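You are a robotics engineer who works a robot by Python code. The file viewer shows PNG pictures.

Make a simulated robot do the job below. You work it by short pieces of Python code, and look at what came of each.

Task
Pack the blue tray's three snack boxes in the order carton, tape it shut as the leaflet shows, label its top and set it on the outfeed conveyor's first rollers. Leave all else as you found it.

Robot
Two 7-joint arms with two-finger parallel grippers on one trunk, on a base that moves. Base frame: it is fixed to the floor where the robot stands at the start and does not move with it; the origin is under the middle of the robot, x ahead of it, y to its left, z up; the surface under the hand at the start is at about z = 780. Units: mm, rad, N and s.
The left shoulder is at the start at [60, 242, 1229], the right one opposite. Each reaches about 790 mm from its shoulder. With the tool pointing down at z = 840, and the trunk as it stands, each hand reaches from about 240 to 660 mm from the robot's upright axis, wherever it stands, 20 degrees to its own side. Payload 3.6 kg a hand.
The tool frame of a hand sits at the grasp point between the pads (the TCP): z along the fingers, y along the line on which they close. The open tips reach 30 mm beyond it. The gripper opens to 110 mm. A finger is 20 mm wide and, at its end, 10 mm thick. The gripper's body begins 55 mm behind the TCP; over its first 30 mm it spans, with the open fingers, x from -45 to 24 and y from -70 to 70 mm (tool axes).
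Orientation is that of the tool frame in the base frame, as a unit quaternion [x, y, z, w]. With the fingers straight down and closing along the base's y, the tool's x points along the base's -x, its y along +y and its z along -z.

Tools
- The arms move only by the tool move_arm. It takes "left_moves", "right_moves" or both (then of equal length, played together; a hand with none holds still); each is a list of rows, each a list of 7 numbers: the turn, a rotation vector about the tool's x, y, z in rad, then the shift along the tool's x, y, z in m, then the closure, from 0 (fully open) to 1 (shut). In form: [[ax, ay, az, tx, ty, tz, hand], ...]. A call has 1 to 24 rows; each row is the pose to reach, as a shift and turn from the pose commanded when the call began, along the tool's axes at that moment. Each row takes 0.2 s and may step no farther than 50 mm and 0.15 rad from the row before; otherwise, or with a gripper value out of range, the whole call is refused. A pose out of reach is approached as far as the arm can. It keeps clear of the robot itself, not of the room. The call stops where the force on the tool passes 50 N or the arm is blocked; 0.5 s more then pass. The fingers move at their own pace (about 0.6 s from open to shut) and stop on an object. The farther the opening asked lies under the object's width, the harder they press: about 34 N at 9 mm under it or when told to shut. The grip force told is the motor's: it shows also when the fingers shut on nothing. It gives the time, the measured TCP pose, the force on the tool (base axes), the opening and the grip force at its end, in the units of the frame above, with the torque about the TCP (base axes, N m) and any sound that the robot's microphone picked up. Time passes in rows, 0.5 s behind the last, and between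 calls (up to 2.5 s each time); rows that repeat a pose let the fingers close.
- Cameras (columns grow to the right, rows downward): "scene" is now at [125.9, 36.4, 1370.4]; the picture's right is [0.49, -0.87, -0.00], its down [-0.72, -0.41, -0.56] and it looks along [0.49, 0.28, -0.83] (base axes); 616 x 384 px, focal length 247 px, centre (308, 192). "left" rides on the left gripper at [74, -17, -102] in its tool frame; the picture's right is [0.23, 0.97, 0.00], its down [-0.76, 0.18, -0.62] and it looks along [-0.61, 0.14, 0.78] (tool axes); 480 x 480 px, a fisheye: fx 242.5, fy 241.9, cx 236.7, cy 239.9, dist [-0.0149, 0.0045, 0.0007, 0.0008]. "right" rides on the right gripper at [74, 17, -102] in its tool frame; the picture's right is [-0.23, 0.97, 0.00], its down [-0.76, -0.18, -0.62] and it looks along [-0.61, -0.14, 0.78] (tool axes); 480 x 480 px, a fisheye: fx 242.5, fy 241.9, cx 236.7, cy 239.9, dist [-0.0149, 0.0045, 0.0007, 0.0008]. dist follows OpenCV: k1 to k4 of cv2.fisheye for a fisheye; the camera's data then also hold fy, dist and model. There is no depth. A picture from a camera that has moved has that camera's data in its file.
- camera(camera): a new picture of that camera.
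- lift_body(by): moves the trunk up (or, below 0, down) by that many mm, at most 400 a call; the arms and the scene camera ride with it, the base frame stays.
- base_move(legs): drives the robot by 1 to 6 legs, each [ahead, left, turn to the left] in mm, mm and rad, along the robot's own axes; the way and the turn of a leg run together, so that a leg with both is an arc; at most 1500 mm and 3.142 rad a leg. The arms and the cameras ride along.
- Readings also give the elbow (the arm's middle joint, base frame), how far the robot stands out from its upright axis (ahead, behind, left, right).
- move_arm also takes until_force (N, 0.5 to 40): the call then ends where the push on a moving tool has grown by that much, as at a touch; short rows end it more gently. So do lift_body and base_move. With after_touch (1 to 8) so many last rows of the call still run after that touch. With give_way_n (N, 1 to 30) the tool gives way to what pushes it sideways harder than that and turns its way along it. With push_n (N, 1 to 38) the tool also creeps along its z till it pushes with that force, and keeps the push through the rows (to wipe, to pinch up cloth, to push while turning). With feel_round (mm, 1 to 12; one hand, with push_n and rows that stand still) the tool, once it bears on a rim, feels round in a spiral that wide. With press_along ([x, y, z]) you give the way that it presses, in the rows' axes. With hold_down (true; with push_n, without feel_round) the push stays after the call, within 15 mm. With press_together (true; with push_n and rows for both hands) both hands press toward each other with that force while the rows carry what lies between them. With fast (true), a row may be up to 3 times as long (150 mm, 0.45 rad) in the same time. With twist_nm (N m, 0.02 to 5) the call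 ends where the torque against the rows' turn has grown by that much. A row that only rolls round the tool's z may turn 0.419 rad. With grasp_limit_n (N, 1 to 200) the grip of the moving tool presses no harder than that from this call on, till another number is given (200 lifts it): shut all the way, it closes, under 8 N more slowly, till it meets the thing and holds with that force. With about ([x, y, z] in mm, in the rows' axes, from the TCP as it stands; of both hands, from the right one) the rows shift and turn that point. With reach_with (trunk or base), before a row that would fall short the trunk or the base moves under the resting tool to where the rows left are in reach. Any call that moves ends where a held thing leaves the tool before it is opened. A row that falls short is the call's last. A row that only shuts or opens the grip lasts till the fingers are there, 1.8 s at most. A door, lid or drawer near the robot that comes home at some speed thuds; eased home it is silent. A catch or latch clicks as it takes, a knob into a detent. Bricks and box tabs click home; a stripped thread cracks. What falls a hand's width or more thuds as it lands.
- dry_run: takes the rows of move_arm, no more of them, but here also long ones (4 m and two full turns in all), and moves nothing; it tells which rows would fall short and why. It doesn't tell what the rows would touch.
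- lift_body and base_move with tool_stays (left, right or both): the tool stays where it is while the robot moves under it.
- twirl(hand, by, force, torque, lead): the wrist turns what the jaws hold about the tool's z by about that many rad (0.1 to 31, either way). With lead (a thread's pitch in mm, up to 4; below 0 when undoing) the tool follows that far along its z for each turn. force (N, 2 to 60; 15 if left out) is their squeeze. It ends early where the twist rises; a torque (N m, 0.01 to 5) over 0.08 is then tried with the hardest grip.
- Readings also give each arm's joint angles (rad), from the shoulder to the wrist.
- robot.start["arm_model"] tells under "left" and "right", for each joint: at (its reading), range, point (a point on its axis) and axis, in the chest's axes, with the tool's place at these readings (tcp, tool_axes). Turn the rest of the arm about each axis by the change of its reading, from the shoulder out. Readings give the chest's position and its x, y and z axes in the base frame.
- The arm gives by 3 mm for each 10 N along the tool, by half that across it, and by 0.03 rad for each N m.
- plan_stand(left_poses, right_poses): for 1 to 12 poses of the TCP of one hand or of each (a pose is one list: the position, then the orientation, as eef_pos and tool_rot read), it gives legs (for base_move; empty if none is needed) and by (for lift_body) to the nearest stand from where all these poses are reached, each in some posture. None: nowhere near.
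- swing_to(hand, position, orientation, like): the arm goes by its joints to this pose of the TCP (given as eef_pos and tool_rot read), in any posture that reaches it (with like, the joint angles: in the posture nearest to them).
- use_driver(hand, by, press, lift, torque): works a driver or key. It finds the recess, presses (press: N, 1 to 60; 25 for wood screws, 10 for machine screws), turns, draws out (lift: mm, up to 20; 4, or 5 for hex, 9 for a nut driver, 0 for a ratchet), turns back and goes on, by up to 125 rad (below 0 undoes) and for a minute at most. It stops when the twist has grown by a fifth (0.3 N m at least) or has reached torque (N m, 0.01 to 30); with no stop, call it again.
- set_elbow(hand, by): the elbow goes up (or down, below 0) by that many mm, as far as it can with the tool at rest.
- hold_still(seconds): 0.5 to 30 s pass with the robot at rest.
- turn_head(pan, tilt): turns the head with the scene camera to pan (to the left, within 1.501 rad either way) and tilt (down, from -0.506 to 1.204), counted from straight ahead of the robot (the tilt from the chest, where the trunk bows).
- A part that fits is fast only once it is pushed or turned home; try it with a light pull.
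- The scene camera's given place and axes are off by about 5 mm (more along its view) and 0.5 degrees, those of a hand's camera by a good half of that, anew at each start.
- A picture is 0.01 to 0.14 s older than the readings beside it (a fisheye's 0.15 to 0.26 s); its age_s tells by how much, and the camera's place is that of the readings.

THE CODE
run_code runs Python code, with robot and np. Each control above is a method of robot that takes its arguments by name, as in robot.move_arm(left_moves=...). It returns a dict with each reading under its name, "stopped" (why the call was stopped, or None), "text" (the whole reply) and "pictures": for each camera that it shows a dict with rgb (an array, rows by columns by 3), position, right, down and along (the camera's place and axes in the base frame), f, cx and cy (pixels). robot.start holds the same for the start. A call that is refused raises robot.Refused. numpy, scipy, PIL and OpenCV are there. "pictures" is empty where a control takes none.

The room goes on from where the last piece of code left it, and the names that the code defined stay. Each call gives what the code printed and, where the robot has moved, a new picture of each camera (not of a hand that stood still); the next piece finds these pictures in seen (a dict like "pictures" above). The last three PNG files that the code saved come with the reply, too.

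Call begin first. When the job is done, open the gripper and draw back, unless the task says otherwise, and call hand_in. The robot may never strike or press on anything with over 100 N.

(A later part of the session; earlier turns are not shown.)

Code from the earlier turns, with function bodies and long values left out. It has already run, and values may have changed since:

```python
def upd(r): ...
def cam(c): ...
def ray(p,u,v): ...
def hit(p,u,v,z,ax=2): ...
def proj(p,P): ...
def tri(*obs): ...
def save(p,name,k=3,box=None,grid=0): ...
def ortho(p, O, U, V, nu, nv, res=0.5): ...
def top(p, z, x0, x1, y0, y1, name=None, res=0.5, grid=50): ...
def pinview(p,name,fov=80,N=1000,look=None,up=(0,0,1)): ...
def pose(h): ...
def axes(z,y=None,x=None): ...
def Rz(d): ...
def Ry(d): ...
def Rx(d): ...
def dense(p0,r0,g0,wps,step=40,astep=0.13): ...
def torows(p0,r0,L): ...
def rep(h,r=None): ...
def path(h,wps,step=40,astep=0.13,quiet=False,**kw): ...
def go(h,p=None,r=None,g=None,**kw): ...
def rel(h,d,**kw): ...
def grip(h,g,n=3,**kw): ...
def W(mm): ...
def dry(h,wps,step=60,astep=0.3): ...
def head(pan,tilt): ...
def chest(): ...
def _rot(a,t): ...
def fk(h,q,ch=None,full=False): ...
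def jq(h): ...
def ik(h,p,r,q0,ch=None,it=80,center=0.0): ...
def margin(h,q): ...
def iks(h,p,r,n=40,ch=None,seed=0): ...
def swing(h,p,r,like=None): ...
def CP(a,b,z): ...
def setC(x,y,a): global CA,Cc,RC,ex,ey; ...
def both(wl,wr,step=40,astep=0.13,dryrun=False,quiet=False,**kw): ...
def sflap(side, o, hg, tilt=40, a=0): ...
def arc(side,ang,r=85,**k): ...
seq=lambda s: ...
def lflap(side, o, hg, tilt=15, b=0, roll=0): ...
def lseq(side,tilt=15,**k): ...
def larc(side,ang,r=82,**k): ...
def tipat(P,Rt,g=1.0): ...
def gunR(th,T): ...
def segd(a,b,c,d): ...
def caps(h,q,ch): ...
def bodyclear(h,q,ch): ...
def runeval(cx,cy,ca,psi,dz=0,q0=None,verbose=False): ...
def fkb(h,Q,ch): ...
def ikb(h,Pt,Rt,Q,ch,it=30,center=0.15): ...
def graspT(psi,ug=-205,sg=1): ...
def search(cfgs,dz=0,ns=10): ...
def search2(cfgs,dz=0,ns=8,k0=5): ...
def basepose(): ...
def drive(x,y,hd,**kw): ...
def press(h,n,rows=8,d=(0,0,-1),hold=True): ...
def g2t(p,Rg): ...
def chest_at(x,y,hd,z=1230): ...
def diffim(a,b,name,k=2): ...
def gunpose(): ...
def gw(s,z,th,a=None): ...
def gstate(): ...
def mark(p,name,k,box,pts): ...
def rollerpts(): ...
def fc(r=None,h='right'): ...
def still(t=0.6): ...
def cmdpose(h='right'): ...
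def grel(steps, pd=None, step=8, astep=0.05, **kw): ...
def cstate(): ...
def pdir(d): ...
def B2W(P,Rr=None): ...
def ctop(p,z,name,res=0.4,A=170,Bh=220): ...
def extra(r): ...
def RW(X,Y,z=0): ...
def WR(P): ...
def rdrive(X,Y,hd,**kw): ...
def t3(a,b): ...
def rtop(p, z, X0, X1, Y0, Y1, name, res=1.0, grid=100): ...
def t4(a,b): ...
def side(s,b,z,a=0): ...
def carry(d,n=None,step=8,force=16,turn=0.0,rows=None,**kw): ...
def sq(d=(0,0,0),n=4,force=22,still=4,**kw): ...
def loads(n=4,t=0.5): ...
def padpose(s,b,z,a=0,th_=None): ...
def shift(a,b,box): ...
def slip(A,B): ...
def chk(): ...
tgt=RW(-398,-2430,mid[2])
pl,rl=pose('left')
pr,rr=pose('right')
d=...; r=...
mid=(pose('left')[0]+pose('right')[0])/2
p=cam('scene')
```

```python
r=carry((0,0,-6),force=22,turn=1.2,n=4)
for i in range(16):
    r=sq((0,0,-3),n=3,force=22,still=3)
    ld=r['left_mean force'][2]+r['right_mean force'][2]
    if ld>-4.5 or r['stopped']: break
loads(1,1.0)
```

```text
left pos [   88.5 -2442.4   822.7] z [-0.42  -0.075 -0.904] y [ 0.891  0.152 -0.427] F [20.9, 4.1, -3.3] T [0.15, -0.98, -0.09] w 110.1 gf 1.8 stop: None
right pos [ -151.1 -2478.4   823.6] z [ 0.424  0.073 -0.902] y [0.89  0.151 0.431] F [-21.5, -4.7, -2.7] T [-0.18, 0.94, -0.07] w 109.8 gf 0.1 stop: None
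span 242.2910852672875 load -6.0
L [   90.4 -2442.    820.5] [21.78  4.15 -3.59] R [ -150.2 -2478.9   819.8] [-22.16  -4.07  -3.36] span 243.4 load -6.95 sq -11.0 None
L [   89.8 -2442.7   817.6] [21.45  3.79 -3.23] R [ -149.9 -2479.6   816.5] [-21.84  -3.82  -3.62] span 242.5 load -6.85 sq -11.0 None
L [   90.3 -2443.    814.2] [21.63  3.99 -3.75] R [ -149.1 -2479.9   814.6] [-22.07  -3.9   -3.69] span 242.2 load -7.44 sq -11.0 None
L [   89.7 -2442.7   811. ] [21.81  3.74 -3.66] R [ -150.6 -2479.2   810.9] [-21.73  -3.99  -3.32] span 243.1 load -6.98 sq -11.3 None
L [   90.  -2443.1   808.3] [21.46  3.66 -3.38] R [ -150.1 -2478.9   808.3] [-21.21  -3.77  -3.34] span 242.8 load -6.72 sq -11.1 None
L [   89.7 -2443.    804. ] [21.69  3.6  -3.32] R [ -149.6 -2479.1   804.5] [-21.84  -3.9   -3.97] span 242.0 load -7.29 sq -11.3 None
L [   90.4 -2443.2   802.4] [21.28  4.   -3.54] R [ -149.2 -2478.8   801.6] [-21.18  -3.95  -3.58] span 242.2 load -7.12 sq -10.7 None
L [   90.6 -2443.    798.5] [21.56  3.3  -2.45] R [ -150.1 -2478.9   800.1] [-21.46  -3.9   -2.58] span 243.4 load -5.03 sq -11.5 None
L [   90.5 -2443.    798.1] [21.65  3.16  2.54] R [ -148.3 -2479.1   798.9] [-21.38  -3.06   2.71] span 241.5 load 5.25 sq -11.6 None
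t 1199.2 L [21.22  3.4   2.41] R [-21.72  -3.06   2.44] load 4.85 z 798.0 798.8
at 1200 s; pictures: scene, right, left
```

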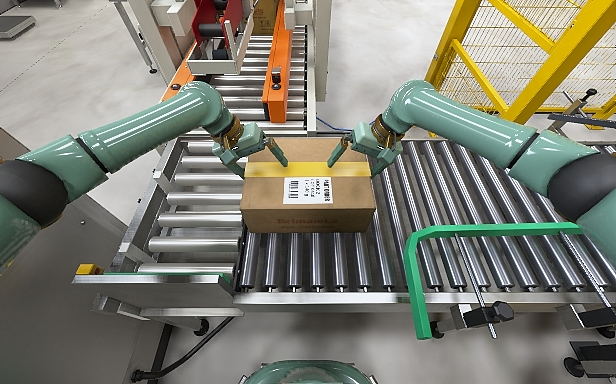

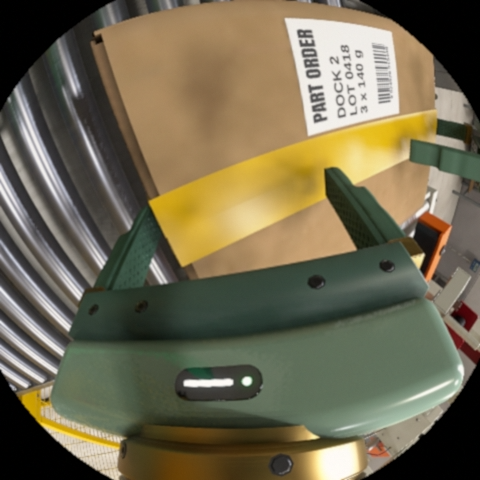

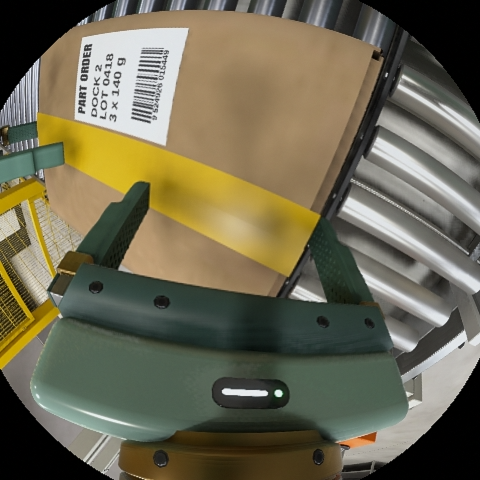

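```python
sq((0,0,1),n=2,force=6,still=8)
pl,rl=pose('left'); pr,rr=pose('right'); u=pl-pr; u[2]=0; u/=np.linalg.norm(u)
r=both([(pl+8*u,rl)],[(pr-8*u,rr)],step=1.5)
pl,rl=pose('left'); pr,rr=pose('right')
r=both([(pl+18*u+[0,0,4],rl)],[(pr-18*u+[0,0,4],rr)],step=4)
loads(1,1.0)
pl,rl=pose('left'); pr,rr=pose('right')
r=both([(pl+[0,0,110],rl)],[(pr+[0,0,110],rr)],step=15,until_force=6)
```

```text
L [   92.3 -2441.8   799.3] [ 7.29  0.96 -0.04] R [ -150.5 -2477.8   799.7] [-7.43 -2.35 -0.27] span 245.5 load -0.31 sq -4.0 None
left pos [   95.5 -2439.7   799.2] z [-0.461 -0.08  -0.884] y [ 0.871  0.146 -0.468] F [0.6, 0.3, -0.1] T [0.0, 0.01, 0.02] w 109.4 gf 0.0 stop: None
right pos [ -157.2 -2480.1   800.2] z [ 0.462  0.083 -0.883] y [0.87  0.152 0.47 ] F [-0.1, -0.3, -0.1] T [0.01, -0.01, -0.02] w 109.7 gf 0.1 stop: None
left pos [  115.6 -2436.7   803.8] z [-0.461 -0.08  -0.884] y [ 0.871  0.146 -0.468] F [0.3, 0.5, -0.1] T [-0.02, 0.0, 0.0] w 109.4 gf 0.0 stop: None
right pos [ -174.9 -2480.8   803.6] z [ 0.462  0.083 -0.883] y [0.87  0.152 0.47 ] F [-0.6, -0.7, -1.2] T [0.03, 0.01, -0.02] w 109.7 gf 0.2 stop: None
t 1208.7 L [-0.15 -0.09 -0.05] R [0.23 0.25 0.35] load 0.30 z 803.6 803.4
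left pos [  114.9 -2437.5   912.6] z [-0.461 -0.08  -0.884] y [ 0.871  0.146 -0.468] F [-0.5, 0.4, 0.3] T [-0.01, 0.02, -0.05] w 109.4 gf 0.1 stop: None
right pos [ -173.7 -2480.9   915. ] z [ 0.462  0.083 -0.883] y [0.87  0.152 0.47 ] F [0.6, -0.3, 0.3] T [-0.01, 0.06, 0.03] w 109.7 gf 0.0 stop: None
at 1214 s; pictures: scene, right, left
```

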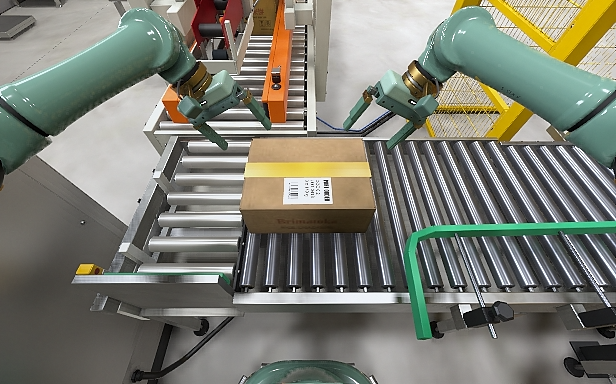

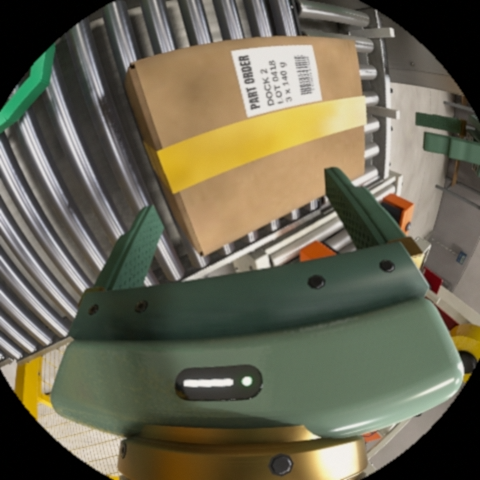

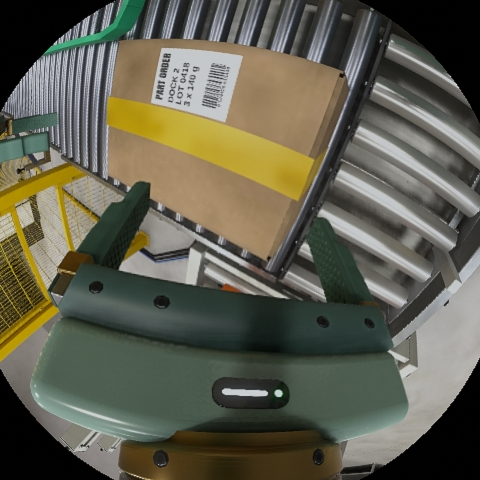

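```python
A2=cam('scene')
loads(1,10)
B2=cam('scene'); print('carton drift px',shift(A2,B2,(255,160,360,228)))
pl,rl=pose('left'); pr,rr=pose('right')
r=both([(pl+90*u+[0,0,10],rl)],[(pr-90*u+[0,0,10],rr)],step=15,until_force=6)
print(r['stands out'],WR(r['left_elbow']),WR(r['right_elbow']))
for c in ('left','right'): save(cam(c),f'/tmp/e_{c}.png',k=3,box=(60,0,400,300))
p=cam('scene'); rtop(p,783,-700,-100,-2700,-2150,'/tmp/now_top.png',res=0.7,grid=50)
```

```text
t 1226.6 L [ 0.05  0.   -0.08] R [-0.06 -0.07  0.07] load -0.01 z 912.4 915.0
carton drift px (np.float32(0.0), np.float32(0.01), 1.0)
left pos [  203.9 -2425.6   922.8] z [-0.461 -0.08  -0.884] y [ 0.871  0.146 -0.468] F [0.7, -0.4, 0.6] T [0.01, 0.0, 0.02] w 109.4 gf 0.0 stop: None
right pos [ -262.7 -2493.5   922.3] z [ 0.462  0.083 -0.883] y [0.87  0.152 0.47 ] F [-0.7, 0.3, 0.4] T [0.03, -0.02, -0.03] w 109.7 gf 0.1 stop: None
[652.0, 305.0, 517.0, 515.0] [   43.454 -2164.94   1059.8  ] [ -841.852 -2163.944  1067.9  ]
at 1235 s; pictures: scene, right, left, e_left.png, e_right.png, now_top.png
```

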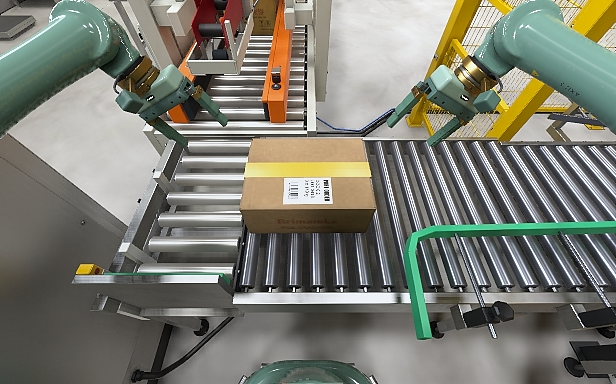

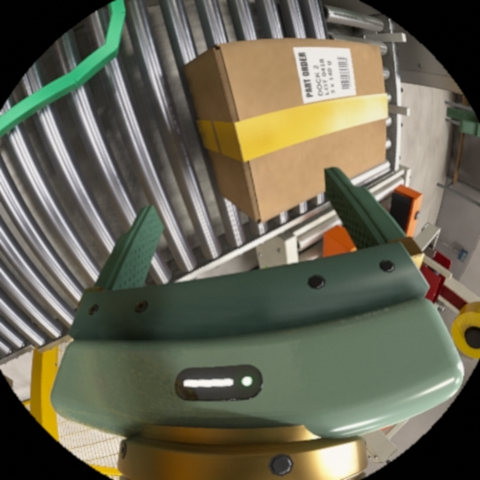

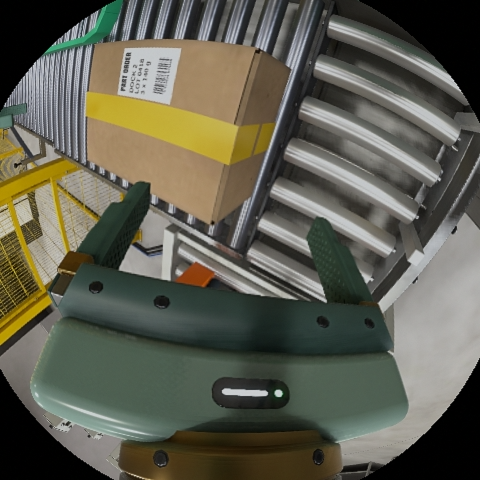

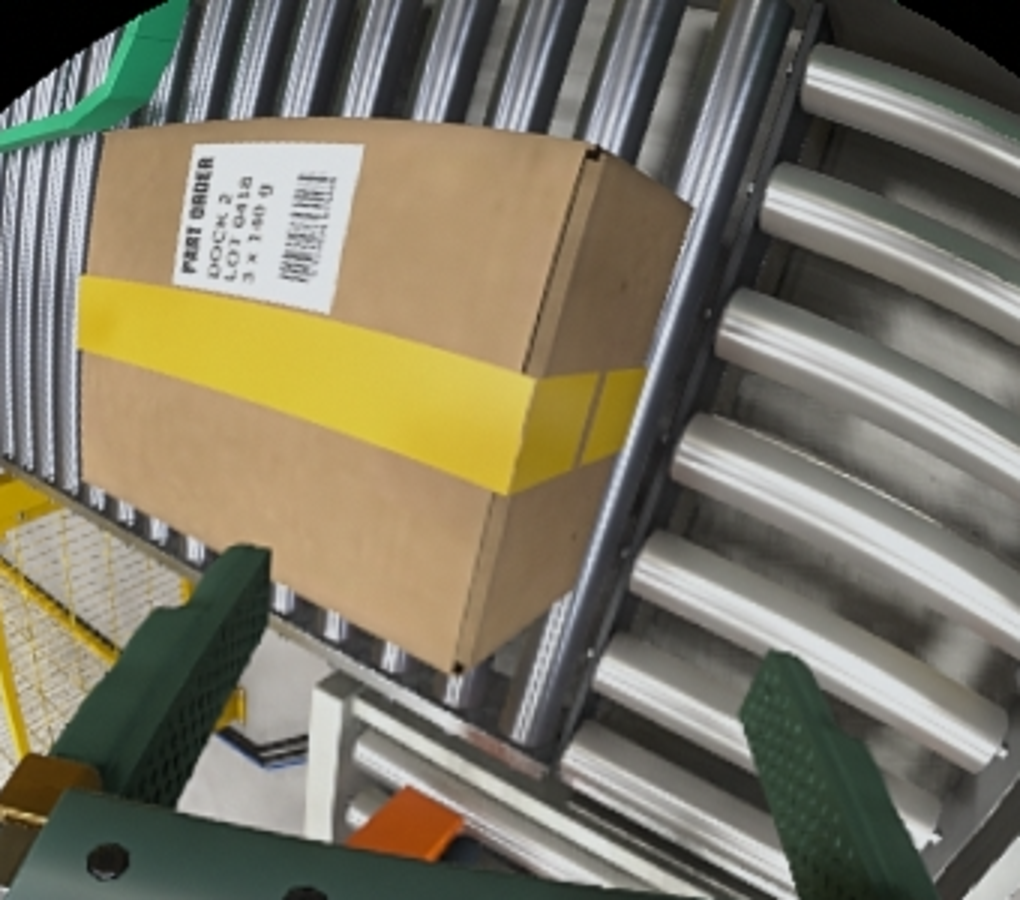

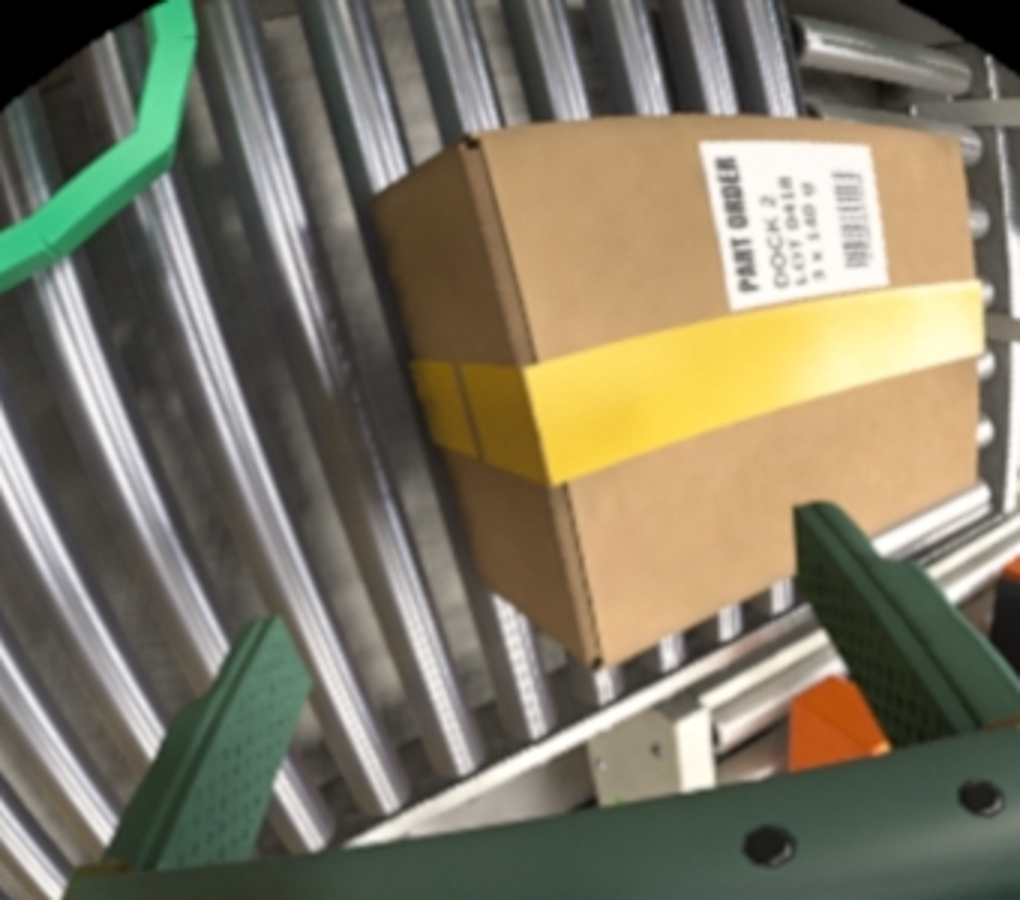

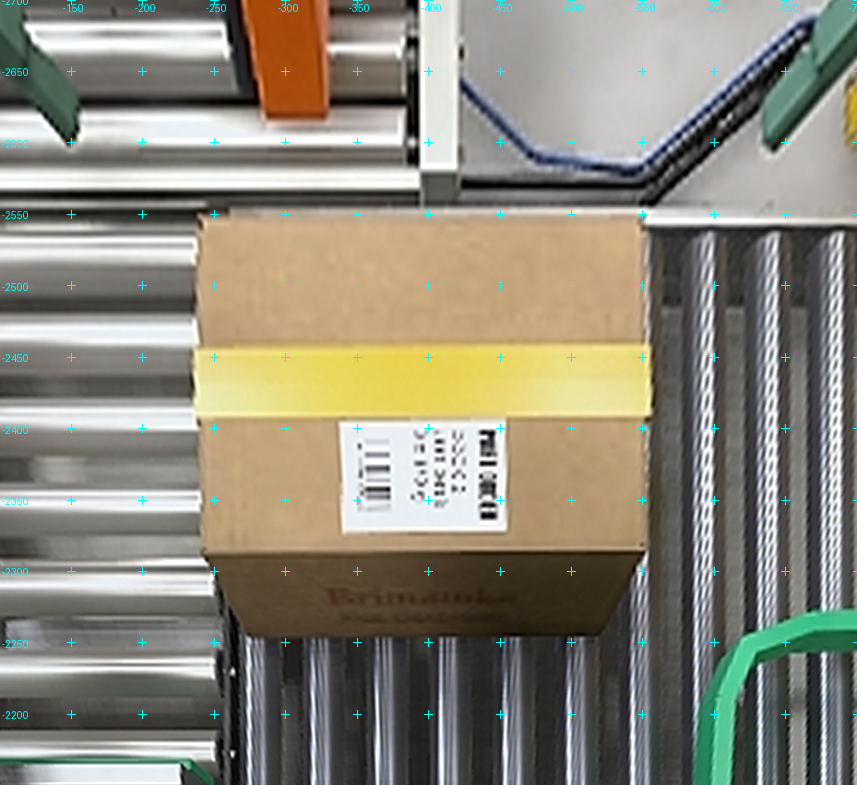

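```python
r=upd(robot.lift_body(by=100)); extra(r)
r=rdrive(-440,-1480,-90)
head(0,0.75)
p=cam('scene'); save(p,'/tmp/final.png',k=2)
rep('left'); rep('right')
```

```text
base [ -214.4   -1531.4      -1.425] None
room [ -440.988 -1482.121] -90.2464858061423 [652.0, 315.0, 485.0, 483.0]
left pos [  107.8 -2079.3  1023.3] z [-0.463 -0.076 -0.883] y [ 0.87   0.148 -0.47 ] F [-0.5, 0.3, 0.5] T [0.04, -0.01, 0.05] w 109.4 gf 0.2 stop: None
right pos [ -359.1 -2146.9  1023.3] z [ 0.462  0.083 -0.883] y [0.87  0.152 0.47 ] F [-0.7, 0.3, -0.7] T [-0.01, 0.01, 0.0] w 109.7 gf 0.1 stop: None
at 1244 s; pictures: scene, right, left, final.png
```

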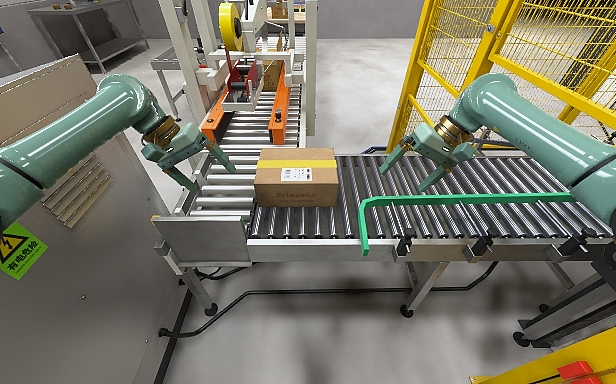

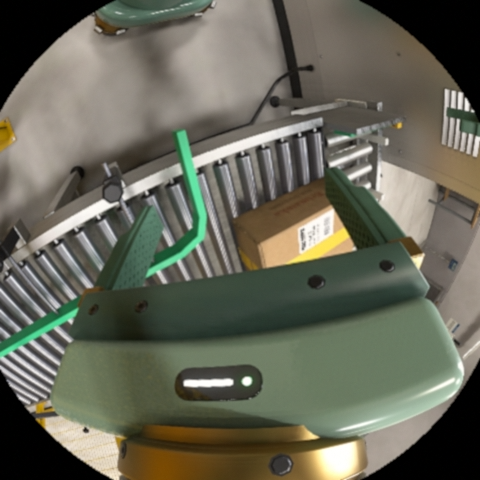

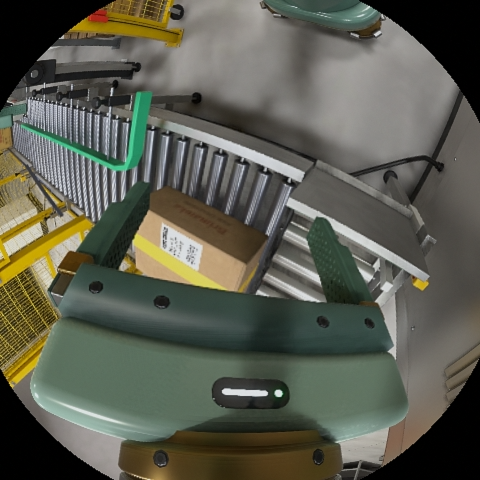

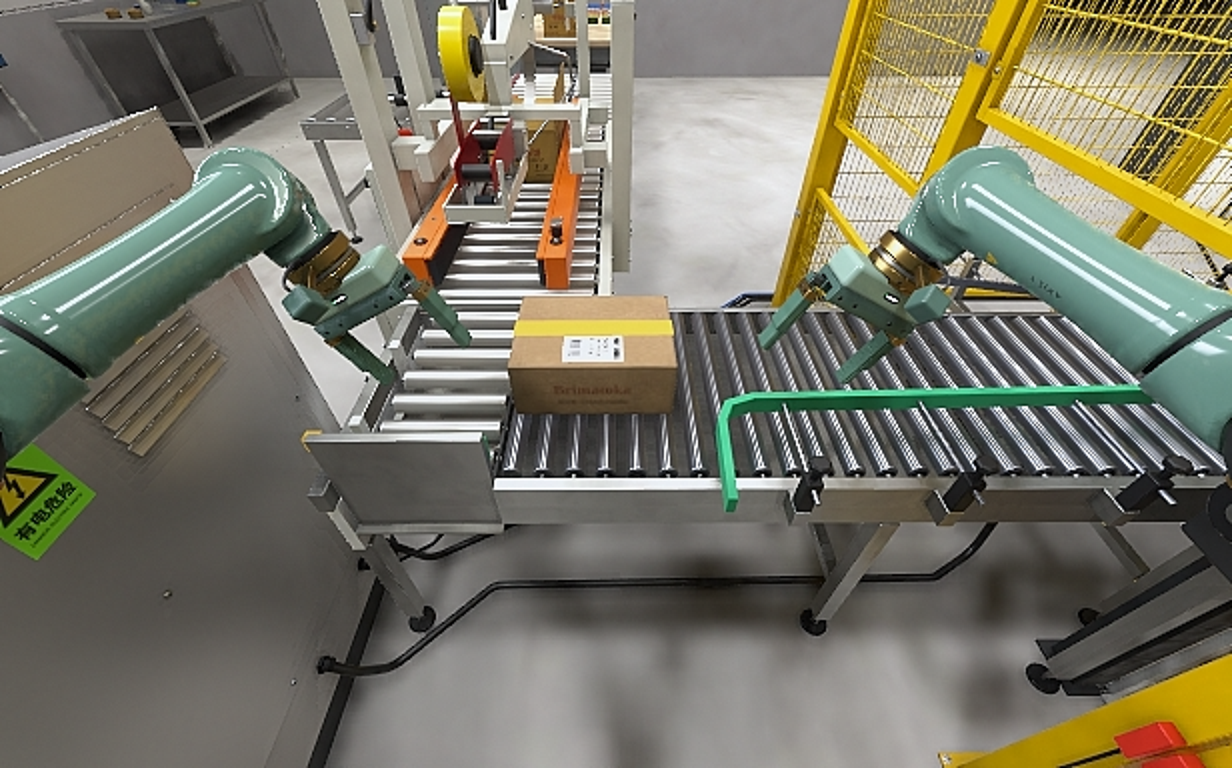

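Request:
hand_in()

```text
Handed in.
```

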